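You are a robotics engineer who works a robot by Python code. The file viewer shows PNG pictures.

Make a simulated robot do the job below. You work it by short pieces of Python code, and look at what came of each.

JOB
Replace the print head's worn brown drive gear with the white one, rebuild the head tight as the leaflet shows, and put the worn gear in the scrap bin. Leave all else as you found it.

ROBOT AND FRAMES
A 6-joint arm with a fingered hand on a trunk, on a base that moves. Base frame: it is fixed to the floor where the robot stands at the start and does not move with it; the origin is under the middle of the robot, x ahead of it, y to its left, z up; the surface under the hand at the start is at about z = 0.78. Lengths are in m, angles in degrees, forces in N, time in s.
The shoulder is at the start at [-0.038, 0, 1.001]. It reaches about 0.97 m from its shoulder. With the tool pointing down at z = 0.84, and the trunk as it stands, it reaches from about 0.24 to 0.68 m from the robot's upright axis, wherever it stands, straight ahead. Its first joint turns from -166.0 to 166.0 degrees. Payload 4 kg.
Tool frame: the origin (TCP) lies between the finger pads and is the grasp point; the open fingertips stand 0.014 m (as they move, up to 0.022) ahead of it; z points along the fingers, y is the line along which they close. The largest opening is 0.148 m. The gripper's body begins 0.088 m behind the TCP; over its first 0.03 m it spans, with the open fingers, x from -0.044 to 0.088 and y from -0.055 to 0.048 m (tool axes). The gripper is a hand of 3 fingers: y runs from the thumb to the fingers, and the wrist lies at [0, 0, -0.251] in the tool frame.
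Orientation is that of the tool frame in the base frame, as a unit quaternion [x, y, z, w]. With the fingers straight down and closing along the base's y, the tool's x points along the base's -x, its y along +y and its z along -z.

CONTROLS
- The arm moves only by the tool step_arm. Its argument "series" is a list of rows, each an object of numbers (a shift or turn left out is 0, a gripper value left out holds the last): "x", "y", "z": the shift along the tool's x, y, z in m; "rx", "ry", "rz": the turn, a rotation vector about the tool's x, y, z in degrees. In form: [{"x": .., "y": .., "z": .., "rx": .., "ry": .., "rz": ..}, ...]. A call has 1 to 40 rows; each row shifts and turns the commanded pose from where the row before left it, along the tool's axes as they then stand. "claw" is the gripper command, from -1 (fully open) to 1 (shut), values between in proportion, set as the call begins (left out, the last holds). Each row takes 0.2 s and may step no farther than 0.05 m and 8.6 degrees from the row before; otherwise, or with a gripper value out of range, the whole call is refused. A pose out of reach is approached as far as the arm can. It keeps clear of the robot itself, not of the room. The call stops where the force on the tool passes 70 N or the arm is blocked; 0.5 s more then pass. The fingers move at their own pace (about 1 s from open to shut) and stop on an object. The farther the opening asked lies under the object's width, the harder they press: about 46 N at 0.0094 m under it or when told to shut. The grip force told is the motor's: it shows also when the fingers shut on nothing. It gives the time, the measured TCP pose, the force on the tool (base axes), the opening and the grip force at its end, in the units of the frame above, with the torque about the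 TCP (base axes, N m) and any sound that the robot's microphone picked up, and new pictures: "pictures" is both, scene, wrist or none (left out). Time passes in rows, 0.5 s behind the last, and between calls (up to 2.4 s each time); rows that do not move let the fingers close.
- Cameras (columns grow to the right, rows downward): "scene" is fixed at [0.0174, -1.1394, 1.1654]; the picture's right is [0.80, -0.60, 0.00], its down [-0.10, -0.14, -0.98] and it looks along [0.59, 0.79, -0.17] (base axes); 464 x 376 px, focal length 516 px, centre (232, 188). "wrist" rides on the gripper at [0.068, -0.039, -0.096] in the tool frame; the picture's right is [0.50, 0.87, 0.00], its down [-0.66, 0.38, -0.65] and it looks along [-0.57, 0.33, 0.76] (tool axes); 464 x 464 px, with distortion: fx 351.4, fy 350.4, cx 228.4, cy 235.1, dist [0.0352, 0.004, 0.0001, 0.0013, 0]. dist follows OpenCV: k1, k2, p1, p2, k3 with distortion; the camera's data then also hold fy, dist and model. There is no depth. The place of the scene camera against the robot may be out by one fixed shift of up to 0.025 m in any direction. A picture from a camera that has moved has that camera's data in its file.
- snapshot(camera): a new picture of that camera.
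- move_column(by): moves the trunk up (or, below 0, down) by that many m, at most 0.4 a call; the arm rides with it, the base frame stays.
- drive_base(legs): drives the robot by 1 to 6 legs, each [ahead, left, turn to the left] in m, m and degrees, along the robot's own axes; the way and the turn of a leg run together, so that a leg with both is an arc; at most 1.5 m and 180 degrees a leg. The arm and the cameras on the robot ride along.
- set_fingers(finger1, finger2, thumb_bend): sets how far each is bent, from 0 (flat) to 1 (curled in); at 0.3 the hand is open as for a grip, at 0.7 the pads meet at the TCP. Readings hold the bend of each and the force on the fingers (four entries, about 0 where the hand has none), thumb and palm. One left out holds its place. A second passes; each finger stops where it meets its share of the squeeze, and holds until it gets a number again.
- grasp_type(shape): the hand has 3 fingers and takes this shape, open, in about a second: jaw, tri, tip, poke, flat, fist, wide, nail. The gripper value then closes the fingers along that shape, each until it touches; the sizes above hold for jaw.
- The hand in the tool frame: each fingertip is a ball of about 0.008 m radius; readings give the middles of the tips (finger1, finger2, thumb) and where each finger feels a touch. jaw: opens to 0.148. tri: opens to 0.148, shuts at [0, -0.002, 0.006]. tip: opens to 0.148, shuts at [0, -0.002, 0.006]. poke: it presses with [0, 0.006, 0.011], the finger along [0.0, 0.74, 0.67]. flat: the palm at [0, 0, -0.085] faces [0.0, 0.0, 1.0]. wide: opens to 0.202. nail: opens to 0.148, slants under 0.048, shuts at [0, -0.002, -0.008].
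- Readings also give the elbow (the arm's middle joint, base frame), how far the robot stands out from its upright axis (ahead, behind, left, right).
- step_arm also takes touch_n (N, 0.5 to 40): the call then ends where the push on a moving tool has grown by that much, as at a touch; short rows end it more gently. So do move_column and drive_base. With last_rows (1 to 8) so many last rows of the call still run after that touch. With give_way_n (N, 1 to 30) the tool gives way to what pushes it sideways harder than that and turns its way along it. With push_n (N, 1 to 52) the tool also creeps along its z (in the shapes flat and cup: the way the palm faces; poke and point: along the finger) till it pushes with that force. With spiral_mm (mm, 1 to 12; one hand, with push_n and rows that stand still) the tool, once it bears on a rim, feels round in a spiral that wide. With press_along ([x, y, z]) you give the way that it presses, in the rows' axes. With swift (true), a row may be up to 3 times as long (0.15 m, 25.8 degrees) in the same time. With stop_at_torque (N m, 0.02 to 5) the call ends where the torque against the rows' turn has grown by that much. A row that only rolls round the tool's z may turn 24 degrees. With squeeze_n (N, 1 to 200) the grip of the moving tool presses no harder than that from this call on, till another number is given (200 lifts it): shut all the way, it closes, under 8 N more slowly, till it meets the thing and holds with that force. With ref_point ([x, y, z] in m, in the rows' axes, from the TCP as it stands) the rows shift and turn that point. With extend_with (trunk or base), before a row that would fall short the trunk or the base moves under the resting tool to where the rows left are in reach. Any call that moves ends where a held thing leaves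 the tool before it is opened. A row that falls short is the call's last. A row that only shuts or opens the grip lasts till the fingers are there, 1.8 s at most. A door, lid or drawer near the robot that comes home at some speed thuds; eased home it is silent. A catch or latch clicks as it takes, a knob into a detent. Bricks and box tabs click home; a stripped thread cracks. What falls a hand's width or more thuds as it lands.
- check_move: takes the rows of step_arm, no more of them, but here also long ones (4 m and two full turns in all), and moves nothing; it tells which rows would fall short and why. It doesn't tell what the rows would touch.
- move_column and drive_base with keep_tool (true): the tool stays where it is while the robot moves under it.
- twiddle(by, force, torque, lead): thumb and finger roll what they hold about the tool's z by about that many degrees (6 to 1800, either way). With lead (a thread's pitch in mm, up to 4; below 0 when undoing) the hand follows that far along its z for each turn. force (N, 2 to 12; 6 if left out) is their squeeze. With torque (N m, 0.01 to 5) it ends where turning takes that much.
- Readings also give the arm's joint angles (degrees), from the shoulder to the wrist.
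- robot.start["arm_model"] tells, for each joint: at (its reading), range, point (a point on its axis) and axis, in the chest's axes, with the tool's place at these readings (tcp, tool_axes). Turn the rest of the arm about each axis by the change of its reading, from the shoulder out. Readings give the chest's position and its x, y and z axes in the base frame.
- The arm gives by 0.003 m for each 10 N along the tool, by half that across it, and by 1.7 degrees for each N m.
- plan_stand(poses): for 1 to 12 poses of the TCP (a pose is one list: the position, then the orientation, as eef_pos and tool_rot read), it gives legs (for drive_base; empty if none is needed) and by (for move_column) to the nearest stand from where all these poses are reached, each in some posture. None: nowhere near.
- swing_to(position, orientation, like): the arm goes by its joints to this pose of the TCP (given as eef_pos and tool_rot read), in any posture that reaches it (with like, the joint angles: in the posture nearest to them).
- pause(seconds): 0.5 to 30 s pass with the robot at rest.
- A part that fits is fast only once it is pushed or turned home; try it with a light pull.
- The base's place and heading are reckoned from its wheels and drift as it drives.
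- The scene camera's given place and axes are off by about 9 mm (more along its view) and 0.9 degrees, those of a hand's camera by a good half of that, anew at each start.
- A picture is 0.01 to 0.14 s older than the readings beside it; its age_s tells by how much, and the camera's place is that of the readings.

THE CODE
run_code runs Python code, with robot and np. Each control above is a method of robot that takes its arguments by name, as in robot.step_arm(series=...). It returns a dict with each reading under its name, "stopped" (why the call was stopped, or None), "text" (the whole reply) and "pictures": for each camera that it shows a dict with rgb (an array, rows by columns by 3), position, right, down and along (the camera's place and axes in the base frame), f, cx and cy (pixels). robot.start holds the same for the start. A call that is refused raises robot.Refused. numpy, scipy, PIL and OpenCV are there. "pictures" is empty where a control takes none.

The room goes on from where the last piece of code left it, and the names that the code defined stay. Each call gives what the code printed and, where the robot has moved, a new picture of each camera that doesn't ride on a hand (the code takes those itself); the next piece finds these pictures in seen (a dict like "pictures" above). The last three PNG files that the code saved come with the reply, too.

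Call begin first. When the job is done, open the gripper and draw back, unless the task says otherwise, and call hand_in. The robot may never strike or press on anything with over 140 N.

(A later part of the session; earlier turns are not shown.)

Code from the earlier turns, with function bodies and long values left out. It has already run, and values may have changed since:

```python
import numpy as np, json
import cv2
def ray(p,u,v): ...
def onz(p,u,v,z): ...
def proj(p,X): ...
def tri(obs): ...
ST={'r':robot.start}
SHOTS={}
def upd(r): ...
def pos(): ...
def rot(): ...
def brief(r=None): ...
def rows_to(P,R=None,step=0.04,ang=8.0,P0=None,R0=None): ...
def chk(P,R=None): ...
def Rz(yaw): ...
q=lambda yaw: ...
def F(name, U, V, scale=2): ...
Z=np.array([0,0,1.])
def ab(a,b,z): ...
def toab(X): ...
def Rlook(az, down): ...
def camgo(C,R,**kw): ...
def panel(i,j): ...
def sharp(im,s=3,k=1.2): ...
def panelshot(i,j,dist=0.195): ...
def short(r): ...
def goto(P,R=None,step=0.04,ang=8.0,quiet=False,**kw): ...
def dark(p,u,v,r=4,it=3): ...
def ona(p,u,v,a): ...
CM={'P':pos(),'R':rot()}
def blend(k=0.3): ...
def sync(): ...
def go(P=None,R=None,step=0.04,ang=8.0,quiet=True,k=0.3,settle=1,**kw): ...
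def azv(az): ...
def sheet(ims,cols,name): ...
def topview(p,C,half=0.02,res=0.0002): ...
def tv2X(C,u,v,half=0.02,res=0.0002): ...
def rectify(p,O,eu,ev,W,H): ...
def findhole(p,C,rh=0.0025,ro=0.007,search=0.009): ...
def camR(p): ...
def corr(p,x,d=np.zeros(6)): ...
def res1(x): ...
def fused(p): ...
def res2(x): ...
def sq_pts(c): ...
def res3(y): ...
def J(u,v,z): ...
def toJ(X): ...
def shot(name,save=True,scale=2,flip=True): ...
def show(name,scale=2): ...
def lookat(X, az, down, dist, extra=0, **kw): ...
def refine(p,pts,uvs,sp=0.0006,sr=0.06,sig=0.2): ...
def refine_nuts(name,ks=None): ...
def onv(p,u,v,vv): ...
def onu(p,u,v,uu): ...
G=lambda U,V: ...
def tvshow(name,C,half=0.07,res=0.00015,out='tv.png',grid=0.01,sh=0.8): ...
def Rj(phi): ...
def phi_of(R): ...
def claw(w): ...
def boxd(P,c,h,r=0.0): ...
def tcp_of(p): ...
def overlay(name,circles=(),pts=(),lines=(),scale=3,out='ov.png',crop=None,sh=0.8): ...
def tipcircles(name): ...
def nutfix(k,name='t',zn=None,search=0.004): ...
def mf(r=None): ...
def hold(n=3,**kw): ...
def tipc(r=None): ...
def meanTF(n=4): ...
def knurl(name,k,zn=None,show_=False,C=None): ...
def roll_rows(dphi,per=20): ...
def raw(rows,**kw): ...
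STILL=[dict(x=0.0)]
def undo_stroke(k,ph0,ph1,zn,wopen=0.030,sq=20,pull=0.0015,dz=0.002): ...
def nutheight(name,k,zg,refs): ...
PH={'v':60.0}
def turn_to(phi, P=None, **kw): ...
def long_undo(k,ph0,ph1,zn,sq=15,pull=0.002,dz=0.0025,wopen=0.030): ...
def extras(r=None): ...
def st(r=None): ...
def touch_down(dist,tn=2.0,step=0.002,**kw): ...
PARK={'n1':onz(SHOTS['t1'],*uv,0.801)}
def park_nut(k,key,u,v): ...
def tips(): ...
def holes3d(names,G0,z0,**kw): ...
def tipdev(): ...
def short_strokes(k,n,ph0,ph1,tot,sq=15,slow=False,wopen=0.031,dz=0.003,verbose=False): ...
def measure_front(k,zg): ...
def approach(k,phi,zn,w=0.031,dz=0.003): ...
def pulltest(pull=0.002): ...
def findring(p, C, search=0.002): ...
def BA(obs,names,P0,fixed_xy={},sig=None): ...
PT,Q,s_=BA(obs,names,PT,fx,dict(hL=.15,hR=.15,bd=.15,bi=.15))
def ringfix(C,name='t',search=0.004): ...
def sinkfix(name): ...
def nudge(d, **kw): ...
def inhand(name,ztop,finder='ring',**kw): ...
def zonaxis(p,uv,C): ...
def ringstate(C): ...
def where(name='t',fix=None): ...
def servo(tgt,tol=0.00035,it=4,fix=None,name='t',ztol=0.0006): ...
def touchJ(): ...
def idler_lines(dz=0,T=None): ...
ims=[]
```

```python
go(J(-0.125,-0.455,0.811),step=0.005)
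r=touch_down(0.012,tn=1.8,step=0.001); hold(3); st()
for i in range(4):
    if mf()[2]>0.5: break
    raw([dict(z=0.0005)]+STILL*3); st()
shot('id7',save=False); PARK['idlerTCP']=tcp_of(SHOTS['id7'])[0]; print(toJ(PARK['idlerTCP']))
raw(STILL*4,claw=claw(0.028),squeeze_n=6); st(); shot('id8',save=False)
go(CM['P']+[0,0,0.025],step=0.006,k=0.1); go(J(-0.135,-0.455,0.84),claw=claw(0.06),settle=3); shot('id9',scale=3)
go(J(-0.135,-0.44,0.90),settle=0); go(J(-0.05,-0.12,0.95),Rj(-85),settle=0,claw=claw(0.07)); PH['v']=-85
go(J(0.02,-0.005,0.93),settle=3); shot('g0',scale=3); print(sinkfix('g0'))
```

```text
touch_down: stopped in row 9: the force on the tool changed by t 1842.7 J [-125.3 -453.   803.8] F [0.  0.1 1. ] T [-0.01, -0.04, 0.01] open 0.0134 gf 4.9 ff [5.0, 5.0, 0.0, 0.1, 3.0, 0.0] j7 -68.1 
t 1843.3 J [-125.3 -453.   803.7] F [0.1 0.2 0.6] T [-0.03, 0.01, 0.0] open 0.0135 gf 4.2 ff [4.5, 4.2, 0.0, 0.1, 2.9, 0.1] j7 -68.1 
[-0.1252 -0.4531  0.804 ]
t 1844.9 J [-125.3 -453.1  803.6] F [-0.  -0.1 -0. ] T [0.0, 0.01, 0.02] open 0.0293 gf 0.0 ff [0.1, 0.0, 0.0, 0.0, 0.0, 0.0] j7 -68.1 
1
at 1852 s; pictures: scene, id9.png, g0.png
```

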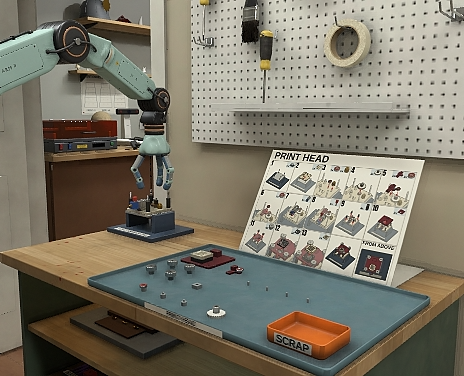

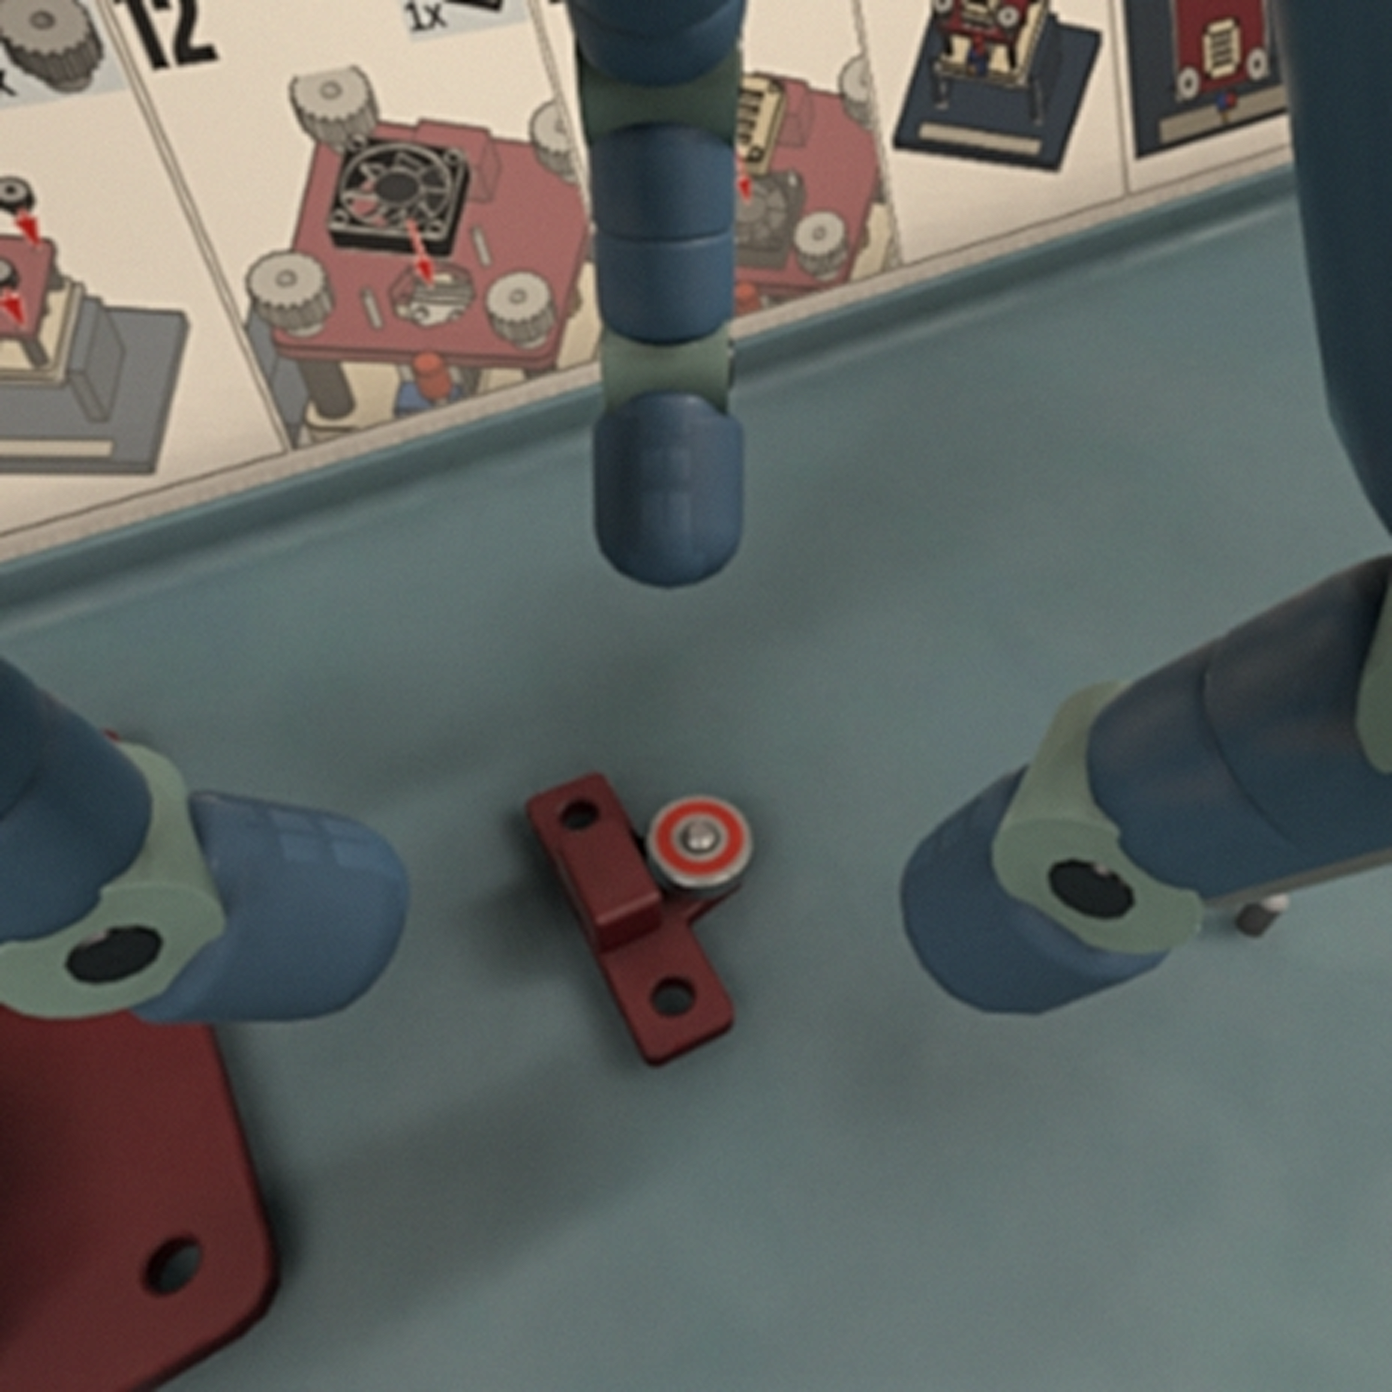

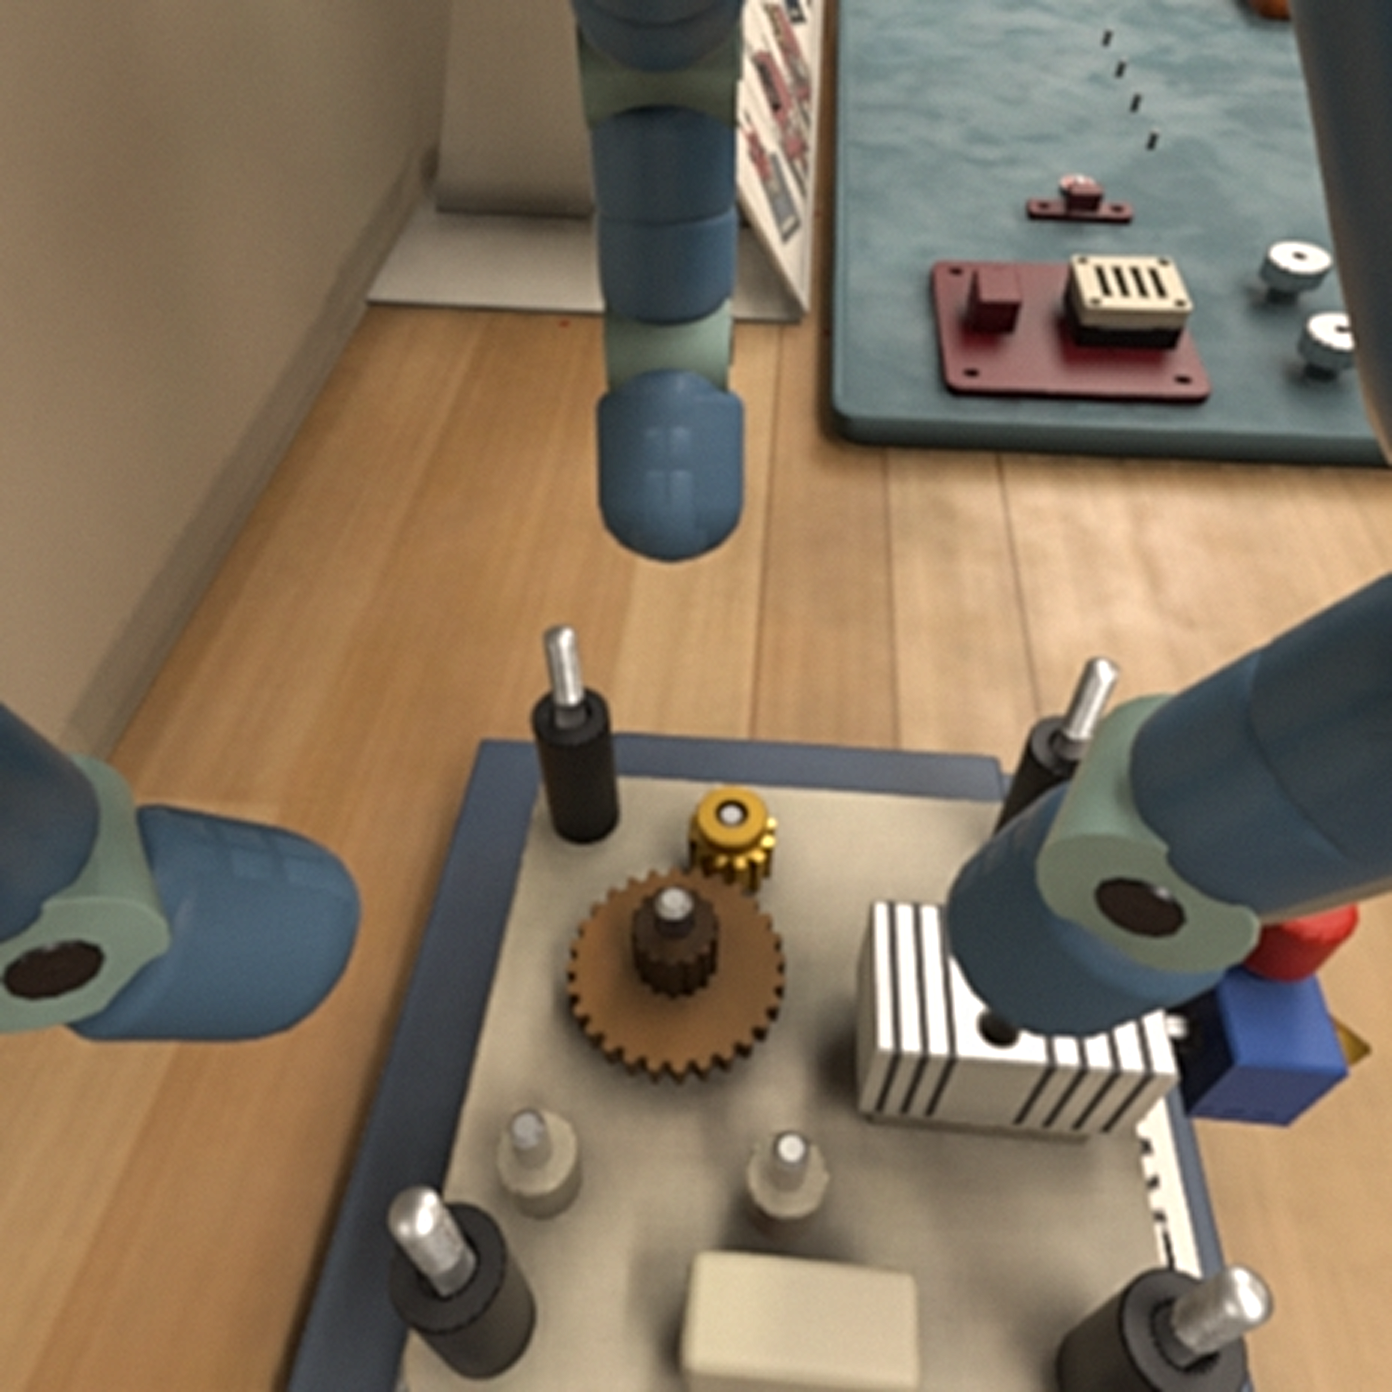

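```python
X,e=tri([F('id0',732,848,3),F('g0',673,903,3),F('id2',868,642,3)]); print(toJ(X)*1000,e); PT['shaft']=X
sh=toJ(X)
raw(STILL*2,claw=claw(0.018),squeeze_n=6)
turn_to(-82,J(sh[0],sh[1],0.925)); go(J(sh[0],sh[1],0.902),step=0.005,touch_n=3,settle=2)
servo([sh[0],sh[1],0.900])
r=touch_down(0.900-0.8850,tn=2.0,step=0.002); hold(2); print(where('g1')); st(); print(ST['r'].get('touch')); show('g1',3)
```

```text
[ 21.127   -8.0422 882.8261] [array([ 0.8, -0.4]), array([0.4, 0.4]), array([-1., -0.])]
servo [ 22.31  -7.47 901.51] 2 iters 4
touch_down: no touch t 1861.3 J [ 22.   -7.2 886.5] F [ 0.6 -0.2  0.8] T [0.01, 0.01, 0.02] open 0.0178 gf 0.1 ff [0.0, 0.0, 0.0, 0.1, 0.0, 0.0] j7 29.5 
(array([ 0.022 , -0.0077,  0.886 ]), 1)
t 1861.8 J [ 21.9  -7.2 886.6] F [ 0.   0.2 -0.3] T [0.04, 0.03, 0.01] open 0.0178 gf 0.2 ff [0.0, 0.0, 0.0, 0.0, 0.0, 0.0] j7 29.5 
None
at 1862 s; pictures: scene, g1.png
```

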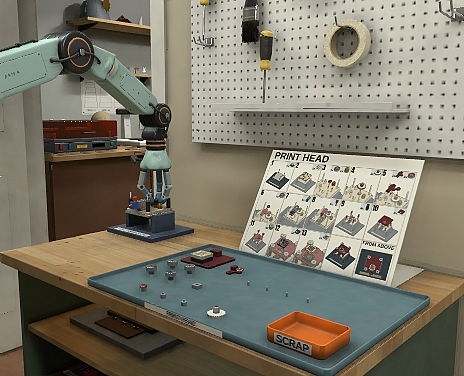

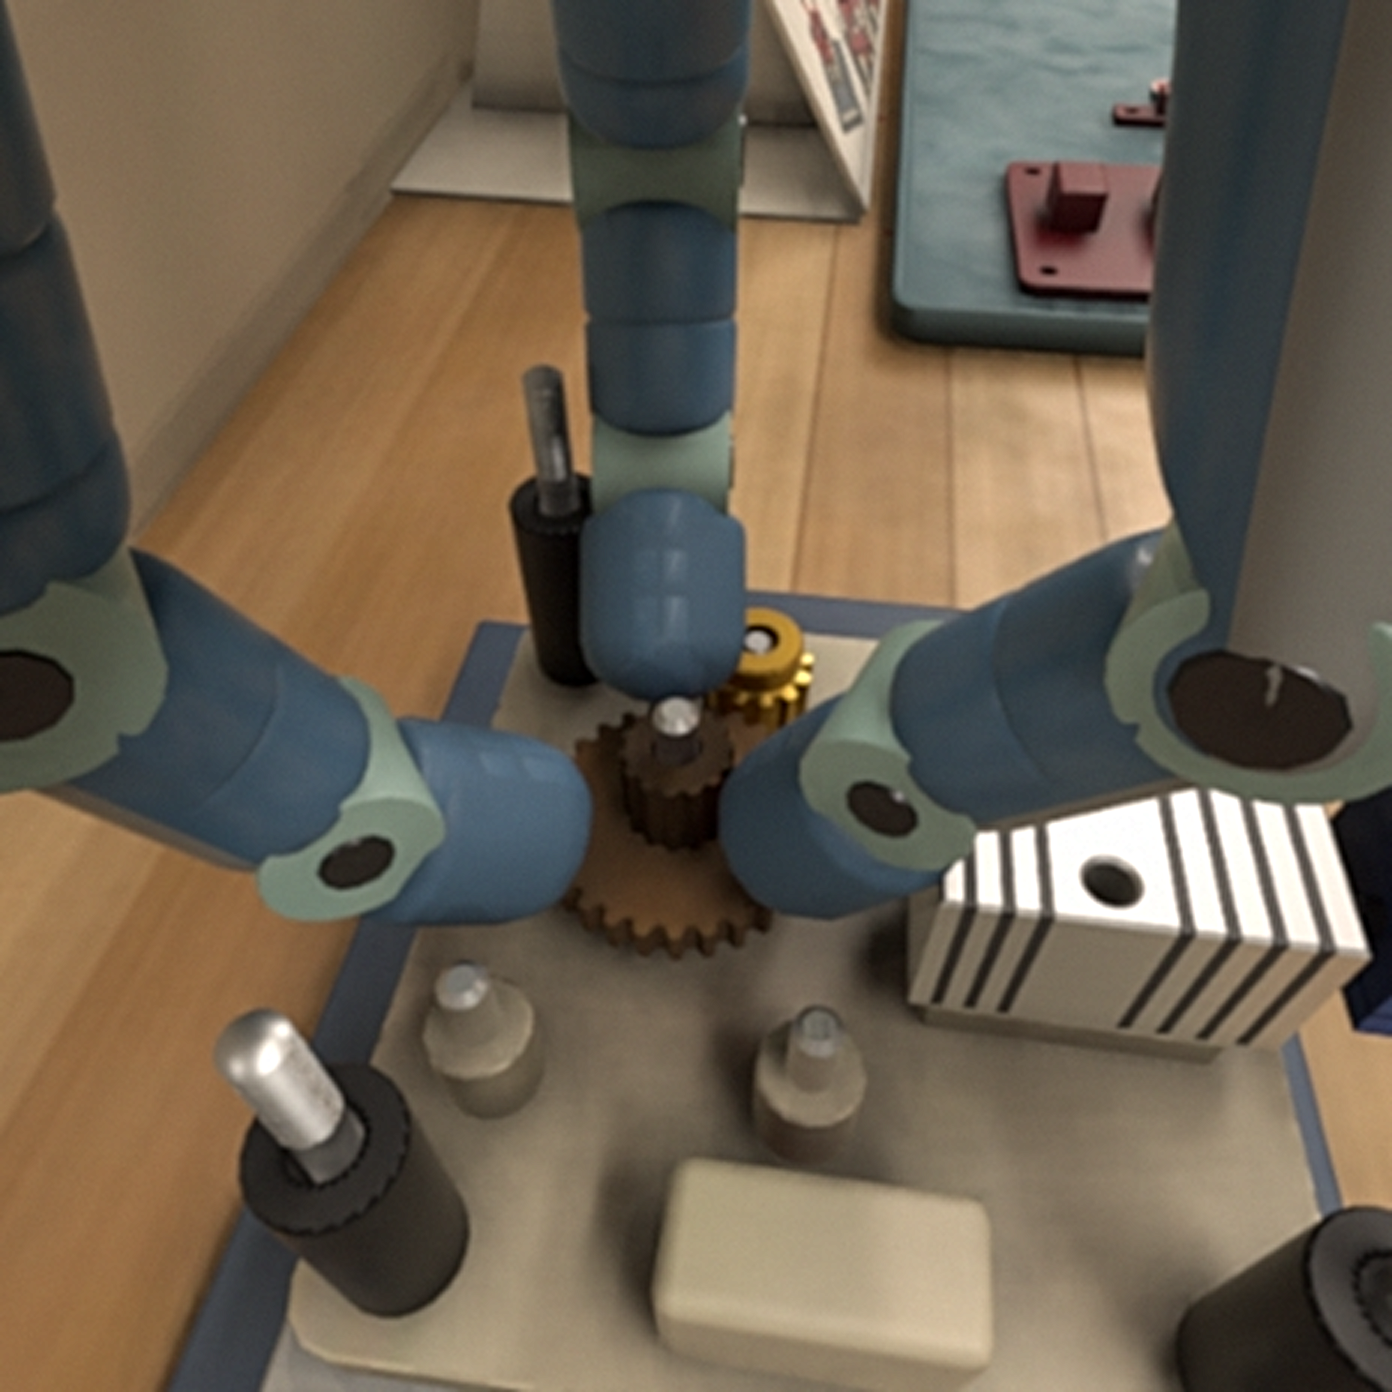

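```python
def clickfix(name,cl,sig=0.4):
    P_=[PT[k] for k in cl];U=[F(name,*uv,3)[1:] for uv in cl.values()]
    q,s_=refine(SHOTS[name],P_,U,sp=0.001,sig=sig); SHOTS[name]=q
    print(name,'tcp',(toJ(tcp_of(q)[0])*1000).round(2),'res px',np.round(proj(q,np.array(P_))-U,1).tolist())
clickfix('g1',dict(sBL=(259,1055),sBR=(543,385),pB=(463,985),pF=(818,1030),hL=(1112,880),pin=(758,641)))
clickfix('g0',dict(sBL=(415,1213),sBR=(560,642),sFR=(1101,675),sFL=(1243,1295),pB=(527,1128),pF=(790,1148),pin=(731,814)))
clickfix('id0',dict(sBL=(360,813),sBR=(845,606),sFR=(1240,1018),pB=(517,878),pF=(614,1062),pin=(876,854),hL=(816,1159),hR=(899,1106)))
clickfix('id2',dict(sBL=(402,560),sBR=(1002,350),pF=(731,890),hL=(1025,995),hR=(1129,931)))
X,e=tri([F('id0',732,848,3),F('g0',673,903,3),F('id2',868,642,3),F('g1',676,716,3)]); print(toJ(X)*1000,e); PT['shaft']=X
def patch(p,X,e1,e2,half,res):
    n=int(round(2*half/res)); return cv2.cvtColor(rectify(p,X-half*e1-half*e2,2*half*e1,2*half*e2,n,n),cv2.COLOR_RGB2GRAY).astype(np.float32)
def trackfix(name,ref,feats,search=0.003,half=0.005,minncc=0.8,verbose=False):
    p=SHOTS[name];q=SHOTS[ref];P_=[];U=[];res=0.00015; used=[]
    for X in feats:
        n=X-q['position'];n/=np.linalg.norm(n); e1=np.cross(n,Z);e1/=np.linalg.norm(e1);e2=np.cross(n,e1)
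        uv=proj(p,X)[0]
        if uv.min()<12 or uv.max()>451: continue
        t=patch(q,X,e1,e2,half,res); im=patch(p,X,e1,e2,half+search,res)
        sc=cv2.matchTemplate(im,t,cv2.TM_CCOEFF_NORMED); v,u=np.unravel_index(sc.argmax(),sc.shape)
        if sc.max()<minncc or min(u,v)==0 or max(u,v)==sc.shape[0]-1: continue
        du=0.5*(sc[v,u-1]-sc[v,u+1])/(sc[v,u-1]-2*sc[v,u]+sc[v,u+1]); dv=0.5*(sc[v-1,u]-sc[v+1,u])/(sc[v-1,u]-2*sc[v,u]+sc[v+1,u])
        c=(sc.shape[0]-1)/2; P_.append(X);U.append(proj(p,X+(u+du-c)*res*e1+(v+dv-c)*res*e2)[0]); used.append(round(float(sc.max()),2))
    if len(P_)>=2:
        SHOTS[name],s_=refine(p,P_,U,sp=0.0008,sig=0.3)
        if verbose: print(used,np.round(proj(SHOTS[name],np.array(P_))-U,1).tolist())
    return len(P_)
for k,uv in dict(bk1=(680,1165),bk2=(985,1208),bk3=(658,1310),bk4=(990,1355)).items(): PT[k]=onz(*F('g1',*uv,3),0.8743); print(k,(toJ(PT[k])*1000).round(1))
PT['sk1']=onz(*F('g1',1365,950,3),0.8852); PT['sk2']=onz(*F('g1',940,905,3),0.8852)
FE_G=[PT[k] for k in ('sBL','sBR','pB','pF','hL','bk1','bk2','bk3','bk4','sk1')]
fixG=lambda n:trackfix(n,'g1',FE_G)
shot('t',save=False); print(trackfix('t','g1',FE_G,verbose=True),toJ(tcp_of(SHOTS['t'])[0])*1000)
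```

```text
g1 tcp [ 21.8   -7.93 885.5 ] res px [[0.1, -0.6], [-0.3, -0.2], [0.3, 1.0], [-0.1, 0.7], [0.2, -0.6], [-0.4, 0.2]]
g0 tcp [ 20.06  -4.56 931.5 ] res px [[-1.2, -1.4], [-0.1, 0.2], [0.1, 0.3], [0.2, -0.8], [0.4, 1.6], [0.4, 0.6], [-0.3, 0.1]]
id0 tcp [ 11.58   7.96 935.4 ] res px [[0.8, -0.3], [0.9, -0.2], [0.2, -1.1], [-0.3, 0.9], [-0.1, 0.8], [-0.6, -0.3], [-0.1, 0.1], [-0.5, 0.2]]
id2 tcp [ 19.25  21.44 889.59] res px [[0.4, -0.3], [0.6, -0.0], [-1.0, 0.7], [-0.1, 0.0], [-0.1, -0.2]]
[ 19.8609  -7.5947 885.1695] [array([-0.1,  0.2]), array([-0.1, -0.1]), array([-0.3,  0.5]), array([-0.1, -0.8])]
bk1 [ 13.2  34.3 874.3]
bk2 [-13.4  34.1 874.3]
bk3 [ 13.2  45.5 874.3]
bk4 [-13.3  44.8 874.3]
[1.0, 1.0, 1.0, 1.0, 1.0, 1.0, 1.0, 1.0, 1.0] [[0.0, 0.0], [-0.1, 0.0], [-0.1, 0.0], [-0.0, -0.0], [0.0, -0.0], [0.0, -0.0], [0.0, -0.0], [-0.0, 0.0], [0.0, -0.0]]
9 [ 21.8172  -7.9302 885.4983]
at 1862 s; pictures: none, as the robot has not moved
```

```python
sh=toJ(PT['shaft'])
nudge([-0.0019,0.0003,-0.0005]); print(where('t',fixG)); st()
w=servo([sh[0],sh[1],0.8850],tol=0.0005,it=2,fix=fixG,name='g2'); st()
raw(STILL*8,claw=1,squeeze_n=7); st(); tips(); print(where('g3',fixG)); a_=overlay('g3',scale=5,out=None,crop=(PT['shaft']-[0,0,0.012],400))
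raw([dict(z=-0.001)]*3+STILL*4); st(); tips(); print(where('g4',fixG)); b_=overlay('g4',scale=5,out=None,crop=(PT['shaft']-[0,0,0.012],400))
sheet([a_,b_],2,'a.png')
```

```text
(array([ 0.0201, -0.0072,  0.8852]), 10)
t 1862.5 J [ 20.6  -6.7 886.2] F [-0.2  0.4  0.4] T [-0.02, -0.03, 0.02] open 0.0178 gf 0.0 ff [0.0, 0.0, 0.0, 0.1, 0.0, 0.0] j7 29.6 
servo [ 20.08  -7.23 885.18] 10 iters 0
t 1862.5 J [ 20.6  -6.7 886.2] F [-0.2  0.4  0.4] T [-0.02, -0.03, 0.02] open 0.0178 gf 0.0 ff [0.0, 0.0, 0.0, 0.1, 0.0, 0.0] j7 29.6 
t 1864.9 J [ 20.8  -6.9 886.2] F [ 0.3 -0.5  0.1] T [0.02, -0.04, 0.0] open 0.0089 gf 6.8 ff [6.2, 6.2, 0.0, 0.0, 6.9, 0.1] j7 29.6 
tips r [11.5 13.1 12.2] ang [ 32. 150. -86.] z [5.4 5.5 5.5] ff [6.2, 6.2, 0.0, 0.0, 6.9, 0.1] bend [0.68, 0.68, 0.67]
(array([ 0.0203, -0.0073,  0.8852]), 9)
t 1866.5 J [ 19.3  -6.7 887.9] F [ 0.5 -0.6 -0.2] T [0.0, 0.06, 0.0] open 0.009 gf 6.7 ff [5.8, 5.9, 0.1, 0.0, 7.3, 0.1] j7 29.6 
tips r [11.1 13.1 12.2] ang [ 28. 150. -86.] z [6.  5.5 5.5] ff [5.8, 5.9, 0.1, 0.0, 7.3, 0.1] bend [0.68, 0.68, 0.67]
(array([ 0.0205, -0.0074,  0.8877]), 8)
at 1867 s; pictures: scene, a.png
```

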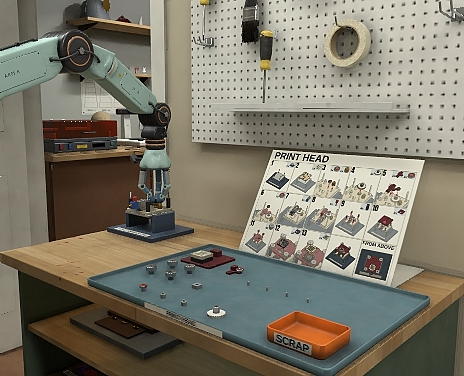

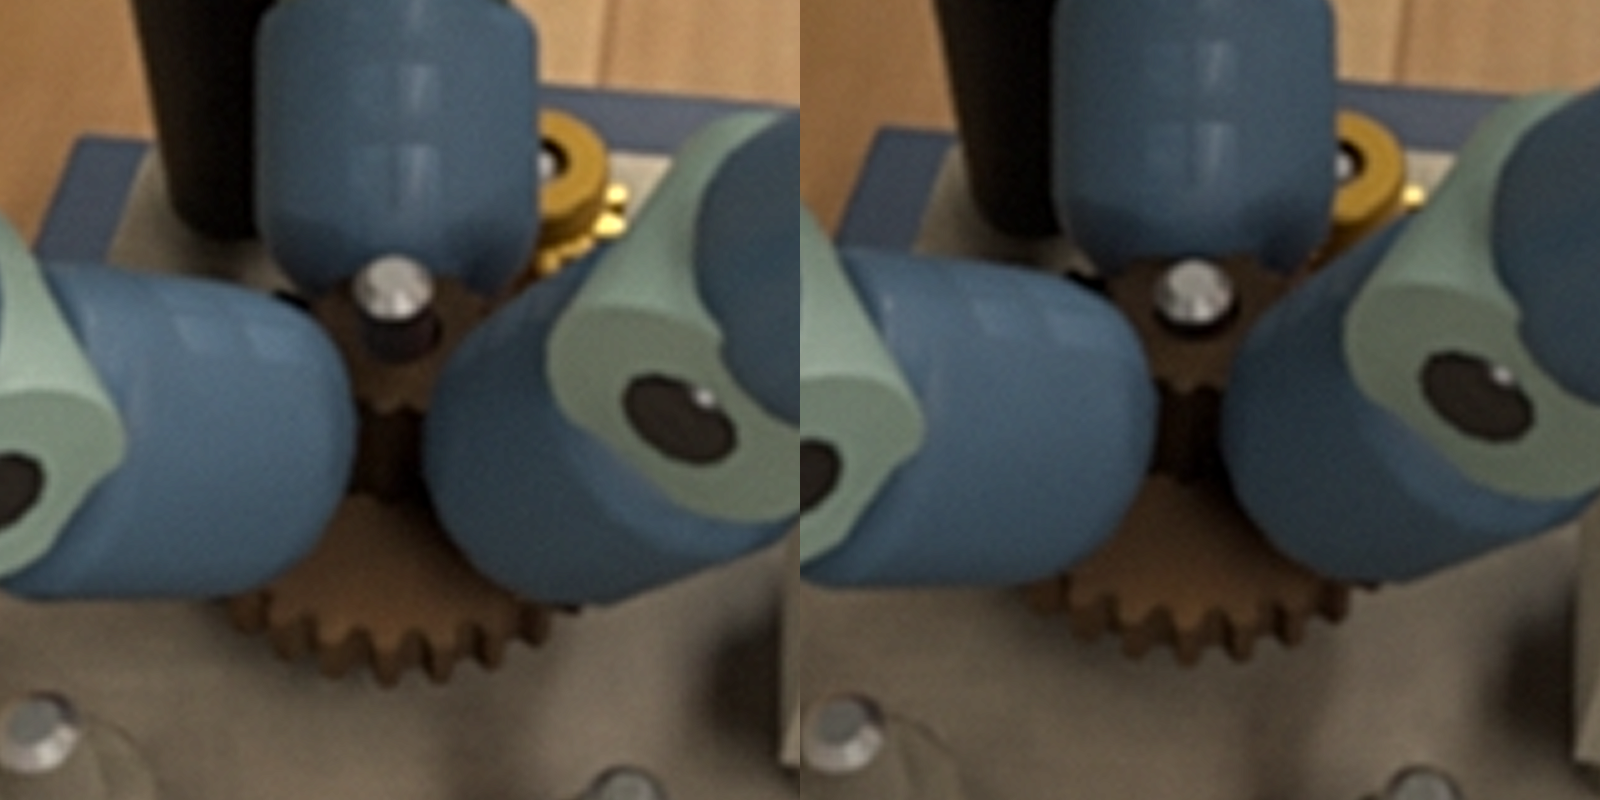

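```python
def ease(gain=0.0004,thr=0.7):
    f=mf()
    if np.hypot(f[0],f[1])>thr: nudge([np.clip(f[0]*gain,-.001,.001),np.clip(f[1]*gain,-.001,.001),0])
for i in range(8):
    ease(); raw([dict(z=-0.001)]*3+STILL*3); print(mf().round(1),(where('g5',fixG)[0]*1000).round(1))
    if mf()[2]<-2: break
raw([dict(z=-0.003)]*6+STILL*2); st(); shot('g6',scale=3)
```

```text
[-0.   0.2  0.2] [ 20.4  -7.5 890.6]
[ 0.2 -0.3 -0.5] [ 20.3  -7.5 893.5]
[-0.1 -0.  -0.3] [ 20.3  -7.6 896.7]
[-0.2 -0.3 -0.1] [ 20.2  -7.7 899.8]
[ 0.1 -0.1 -0.4] [ 19.8  -8.  903. ]
[ 0.  -0.  -0.6] [ 19.9  -8.  906.2]
[-0.4 -0.3  0. ] [ 19.8  -8.1 908.8]
[ 0.2 -0.2  0. ] [ 19.8  -8.1 911.9]
t 1879.6 J [ 21.   -7.4 930. ] F [-0.2  0.3  0.2] T [-0.01, 0.01, -0.01] open 0.0096 gf 7.1 ff [5.3, 5.4, 0.0, 0.0, 7.0, 0.1] j7 29.6
at 1880 s; pictures: scene, g6.png
```

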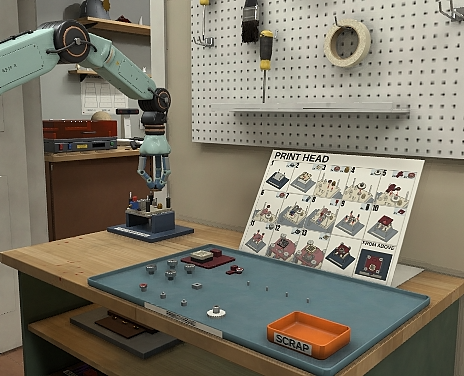

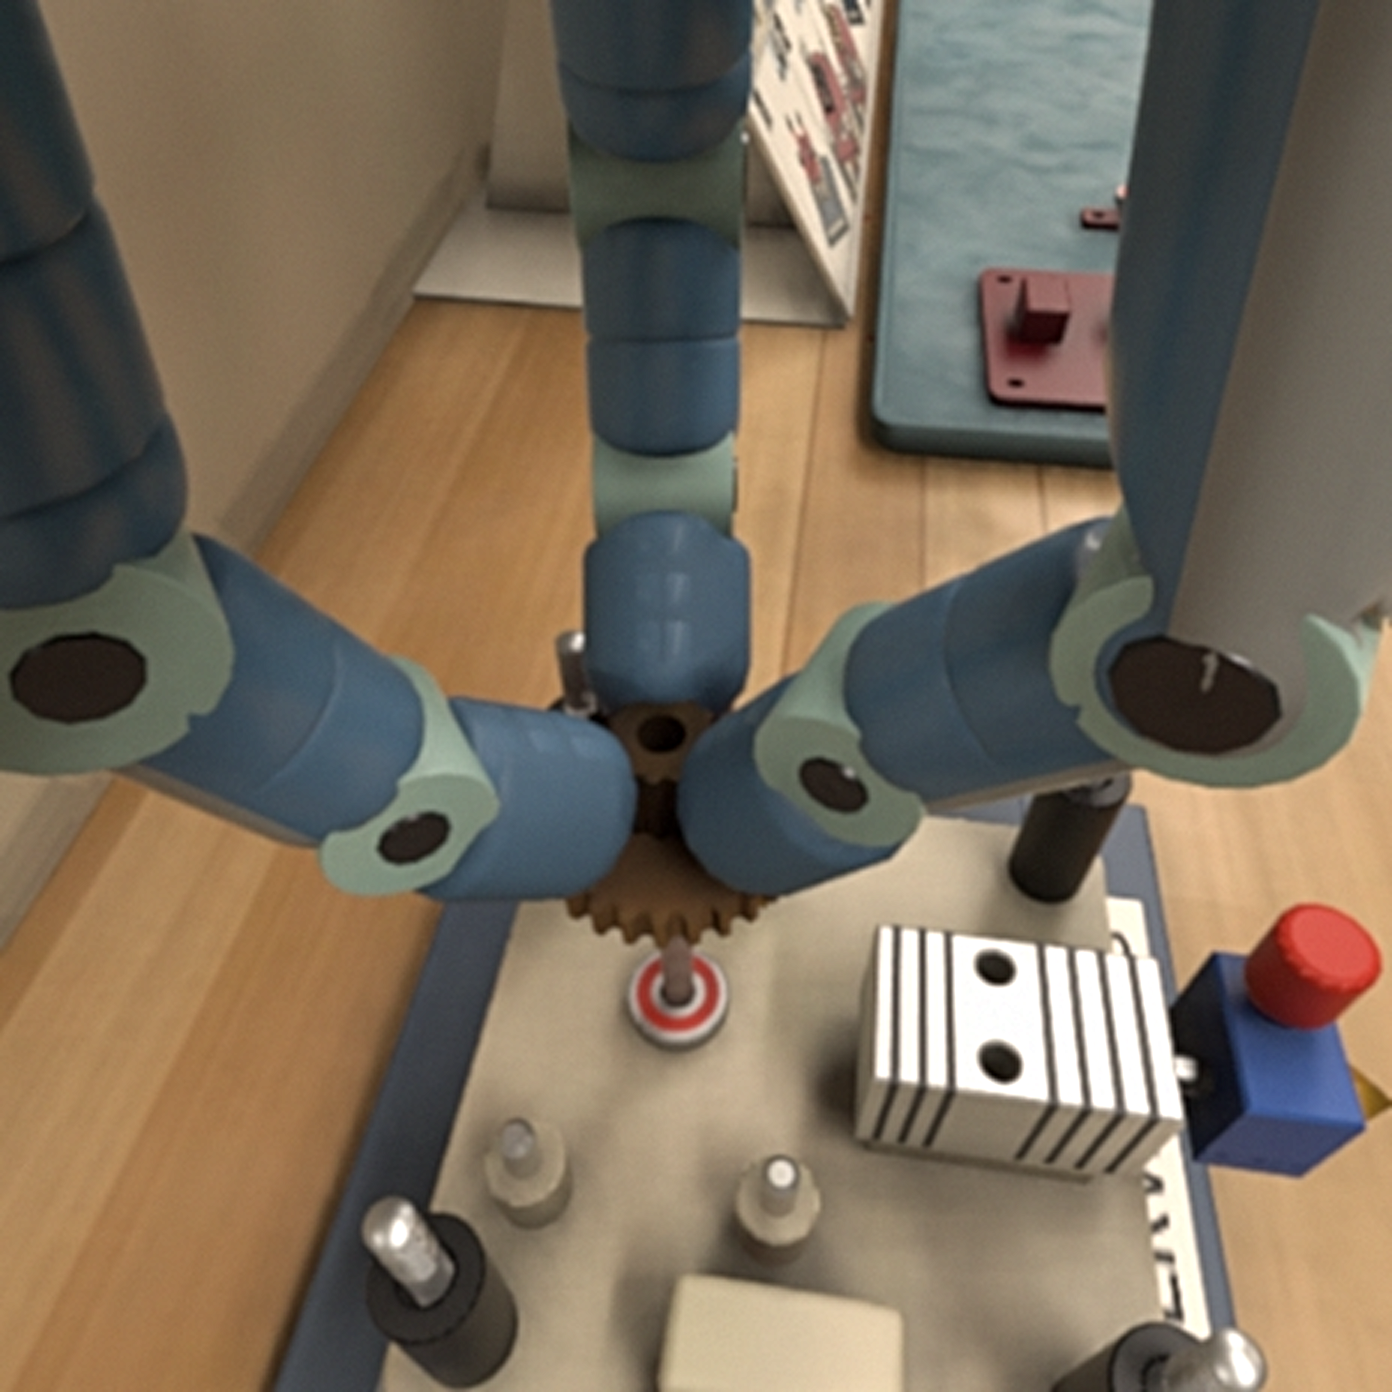

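```python
go(J(0.02,-0.008,0.96),step=0.01,settle=0); go(J(-0.15,-0.25,0.955),step=0.02,settle=0); go(J(-0.26,-0.56,0.89),step=0.02,settle=0); go(J(-0.26,-0.56,0.814),step=0.012,settle=2)
r=touch_down(0.013,tn=1.8,step=0.001); hold(3); st()
for i in range(4):
    if mf()[2]>0.5: break
    raw([dict(z=0.0005)]+STILL*3); st()
raw(STILL*4,claw=claw(0.024),squeeze_n=7); go(CM['P']+[0,0,0.025],step=0.006,k=0.1,settle=2); p=shot('t1')
uv,s_=findhole(p,J(-0.26,-0.56,0.8005),rh=0.0025,ro=0.005,search=0.004); print(uv,s_)
PARK['old']=J(-0.26,-0.56,0.8005) if uv is None else onz(p,*uv,0.8005); print(toJ(PARK['old']))
go(J(-0.26,-0.56,0.85),settle=0)
wg=[]
for i,ph in enumerate((-170,-82,-20)):
    turn_to(ph,J(-0.3384,-0.5922,0.85),claw=claw(0.05)); go(J(-0.3384,-0.5922,0.835),settle=3); p=shot(f'wg{i}',save=False)
    uv,s_=findhole(p,PARK['gear'],rh=0.0025,ro=0.005,search=0.005); wg.append((p,*uv))
X,e=tri(wg); print(toJ(X)*1000,e); PARK['gear']=X; show('wg1',3)
```

```text
touch_down: stopped in row 10: the force on the tool changed b t 1892.3 J [-258.8 -560.4  804.2] F [ 0.  -0.3  1.1] T [-0.02, -0.03, 0.0] open 0.01 gf 6.7 ff [5.6, 6.2, 0.0, 0.0, 7.1, 0.0] j7 -34.0 
t 1893.0 J [-258.7 -560.4  804.2] F [0.1 0.1 0.3] T [0.0, -0.01, 0.03] open 0.01 gf 7.0 ff [5.5, 6.1, 0.1, 0.1, 7.3, 0.1] j7 -34.0 
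t 1893.9 J [-258.8 -560.4  804. ] F [-0.5  0.1  2.1] T [0.0, -0.01, 0.02] open 0.01 gf 7.0 ff [6.2, 6.2, 0.0, 0.0, 7.3, 0.1] j7 -34.0 
[243.1088 182.1782] 0.38704634
[-0.2585 -0.5609  0.8005]
[-338.5786 -593.2888  801.5886] [array([0.7, 0.6]), array([ 0.3, -0.8]), array([0.1, 0.2])]
at 1906 s; pictures: scene, t1.png, wg1.png
```

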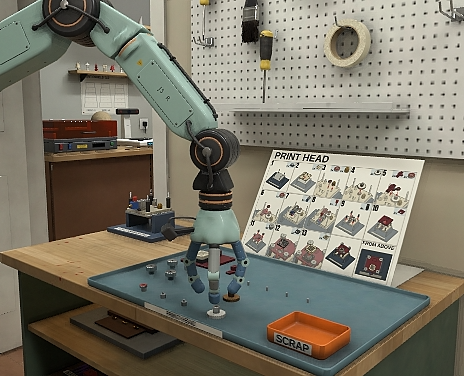

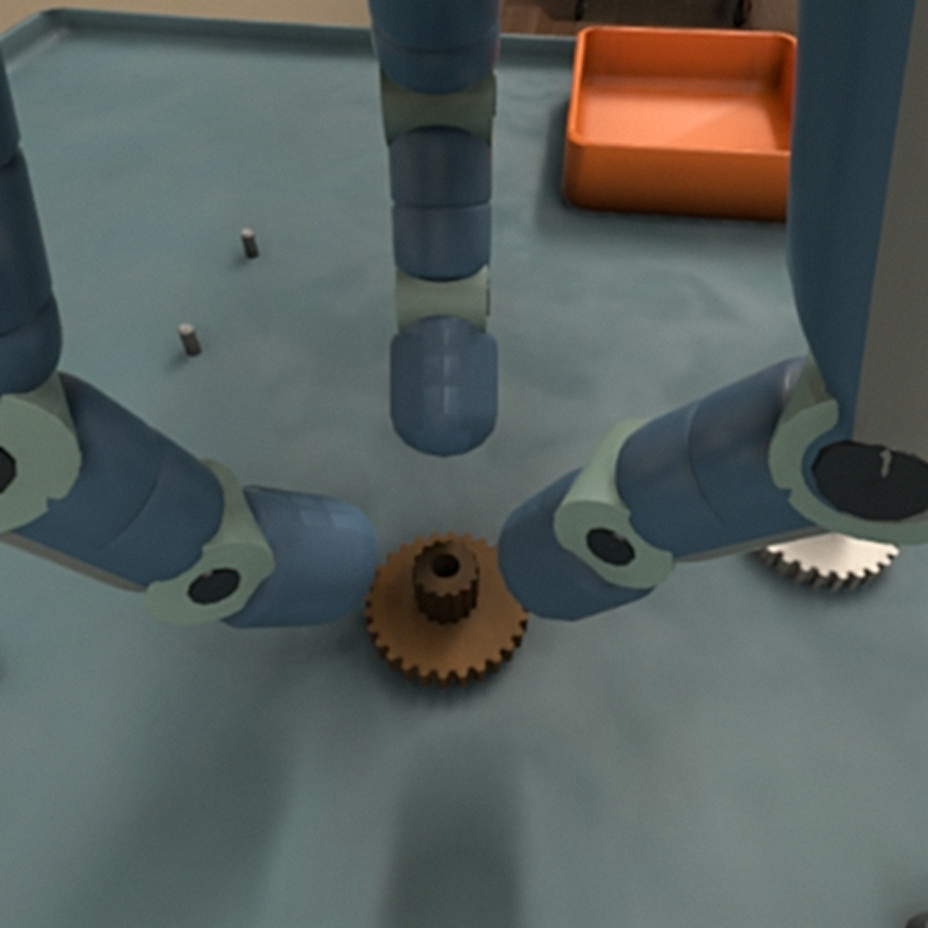

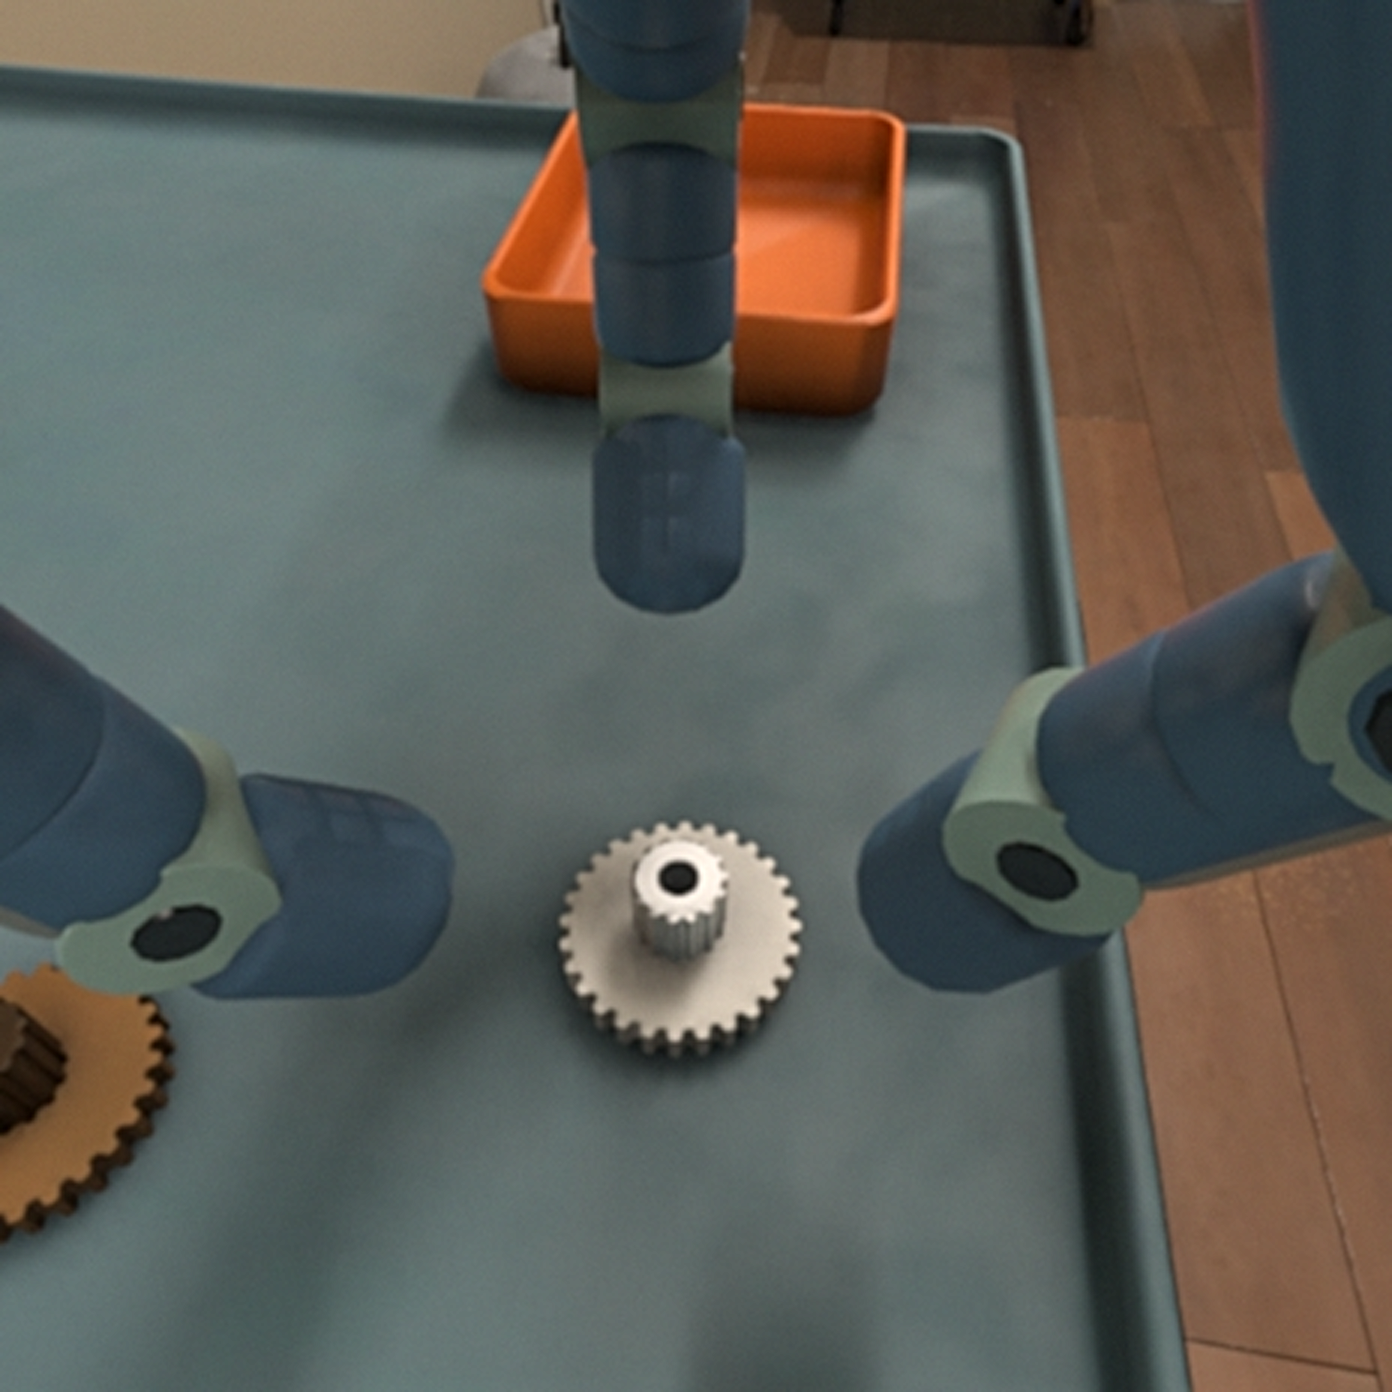

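```python
def holefix(C,name='t',**kw):
    p=shot(name,save=False); uv,s_=findhole(p,C,**kw)
    if uv is None: return None
    X=onz(p,uv[0],uv[1],C[2]); T,R=tcp_of(p); return toab(T-X)
def center_on(C,dz,it=3,tol=0.0005,finder=None,**kw):
    for i in range(it+1):
        e=holefix(C,**kw) if finder is None else finder(C)
        if e is None: print('not seen'); return None
        e=e-[0,0,dz]
        if (np.abs(e[:2]).max()<tol and abs(e[2])<0.0009) or i==it: break
        nudge(-e*[0.8,0.8,0.6])
    print('centered',(e*1000).round(2),i); return e
g=toJ(PARK['gear']); GZ=0.8008; C=J(g[0],g[1],GZ)
raw(STILL*2,claw=claw(0.021)); turn_to(-82,J(g[0],g[1],0.83)); go(J(g[0],g[1],0.818),step=0.005,settle=2)
center_on(C,0.818-GZ,rh=0.0025,ro=0.005,search=0.004)
r=touch_down(0.818-0.805,tn=2.0,step=0.002); hold(2)
center_on(C,0.805-GZ,it=2,rh=0.0025,ro=0.005,search=0.004)
raw(STILL*8,claw=1,squeeze_n=7); st(); tips()
raw([dict(z=-0.002)]*5+STILL*3); st(); tips(); shot('wg3',save=False)
sheet([overlay(n,scale=5,out=None,crop=(tcp_of(SHOTS[n])[0]-[0,0,0.012],400)) for n in ('g6','wg3')],2,'a.png')
```

```text
centered [ 0.37 -0.29 -0.38] 0
touch_down: no touch t 1911.8 J [-339.4 -593.7  805. ] F [0.5 0.1 2.9] T [0.01, 0.02, -0.01] open 0.0206 gf 0.1 ff [1.6, 0.0, 0.1, 0.1, 0.1, 0.0] j7 -43.3 
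centered [ 0.04 -0.18 -0.04] 0
t 1914.7 J [-339.4 -593.7  804.5] F [-0.   0.1  0.5] T [0.01, 0.01, 0.01] open 0.0139 gf 5.0 ff [2.6, 3.1, 0.0, 0.1, 3.4, 0.1] j7 -43.3 
tips r [11.5 12.1 12.2] ang [ 28. 150. -91.] z [3.9 5.4 5.1] ff [2.6, 3.1, 0.0, 0.1, 3.4, 0.1] bend [0.69, 0.68, 0.66]
t 1916.4 J [-337.9 -593.3  814.3] F [-0.   0.2 -0.2] T [0.01, 0.01, -0.02] open 0.0129 gf 4.9 ff [2.5, 3.1, 0.0, 0.0, 3.5, 0.0] j7 -43.2 
tips r [12.  12.6 12.7] ang [ 34. 146. -91.] z [5.4 4.7 5.3] ff [2.5, 3.1, 0.0, 0.0, 3.5, 0.0] bend [0.68, 0.68, 0.66]
at 1916 s; pictures: scene, a.png
```

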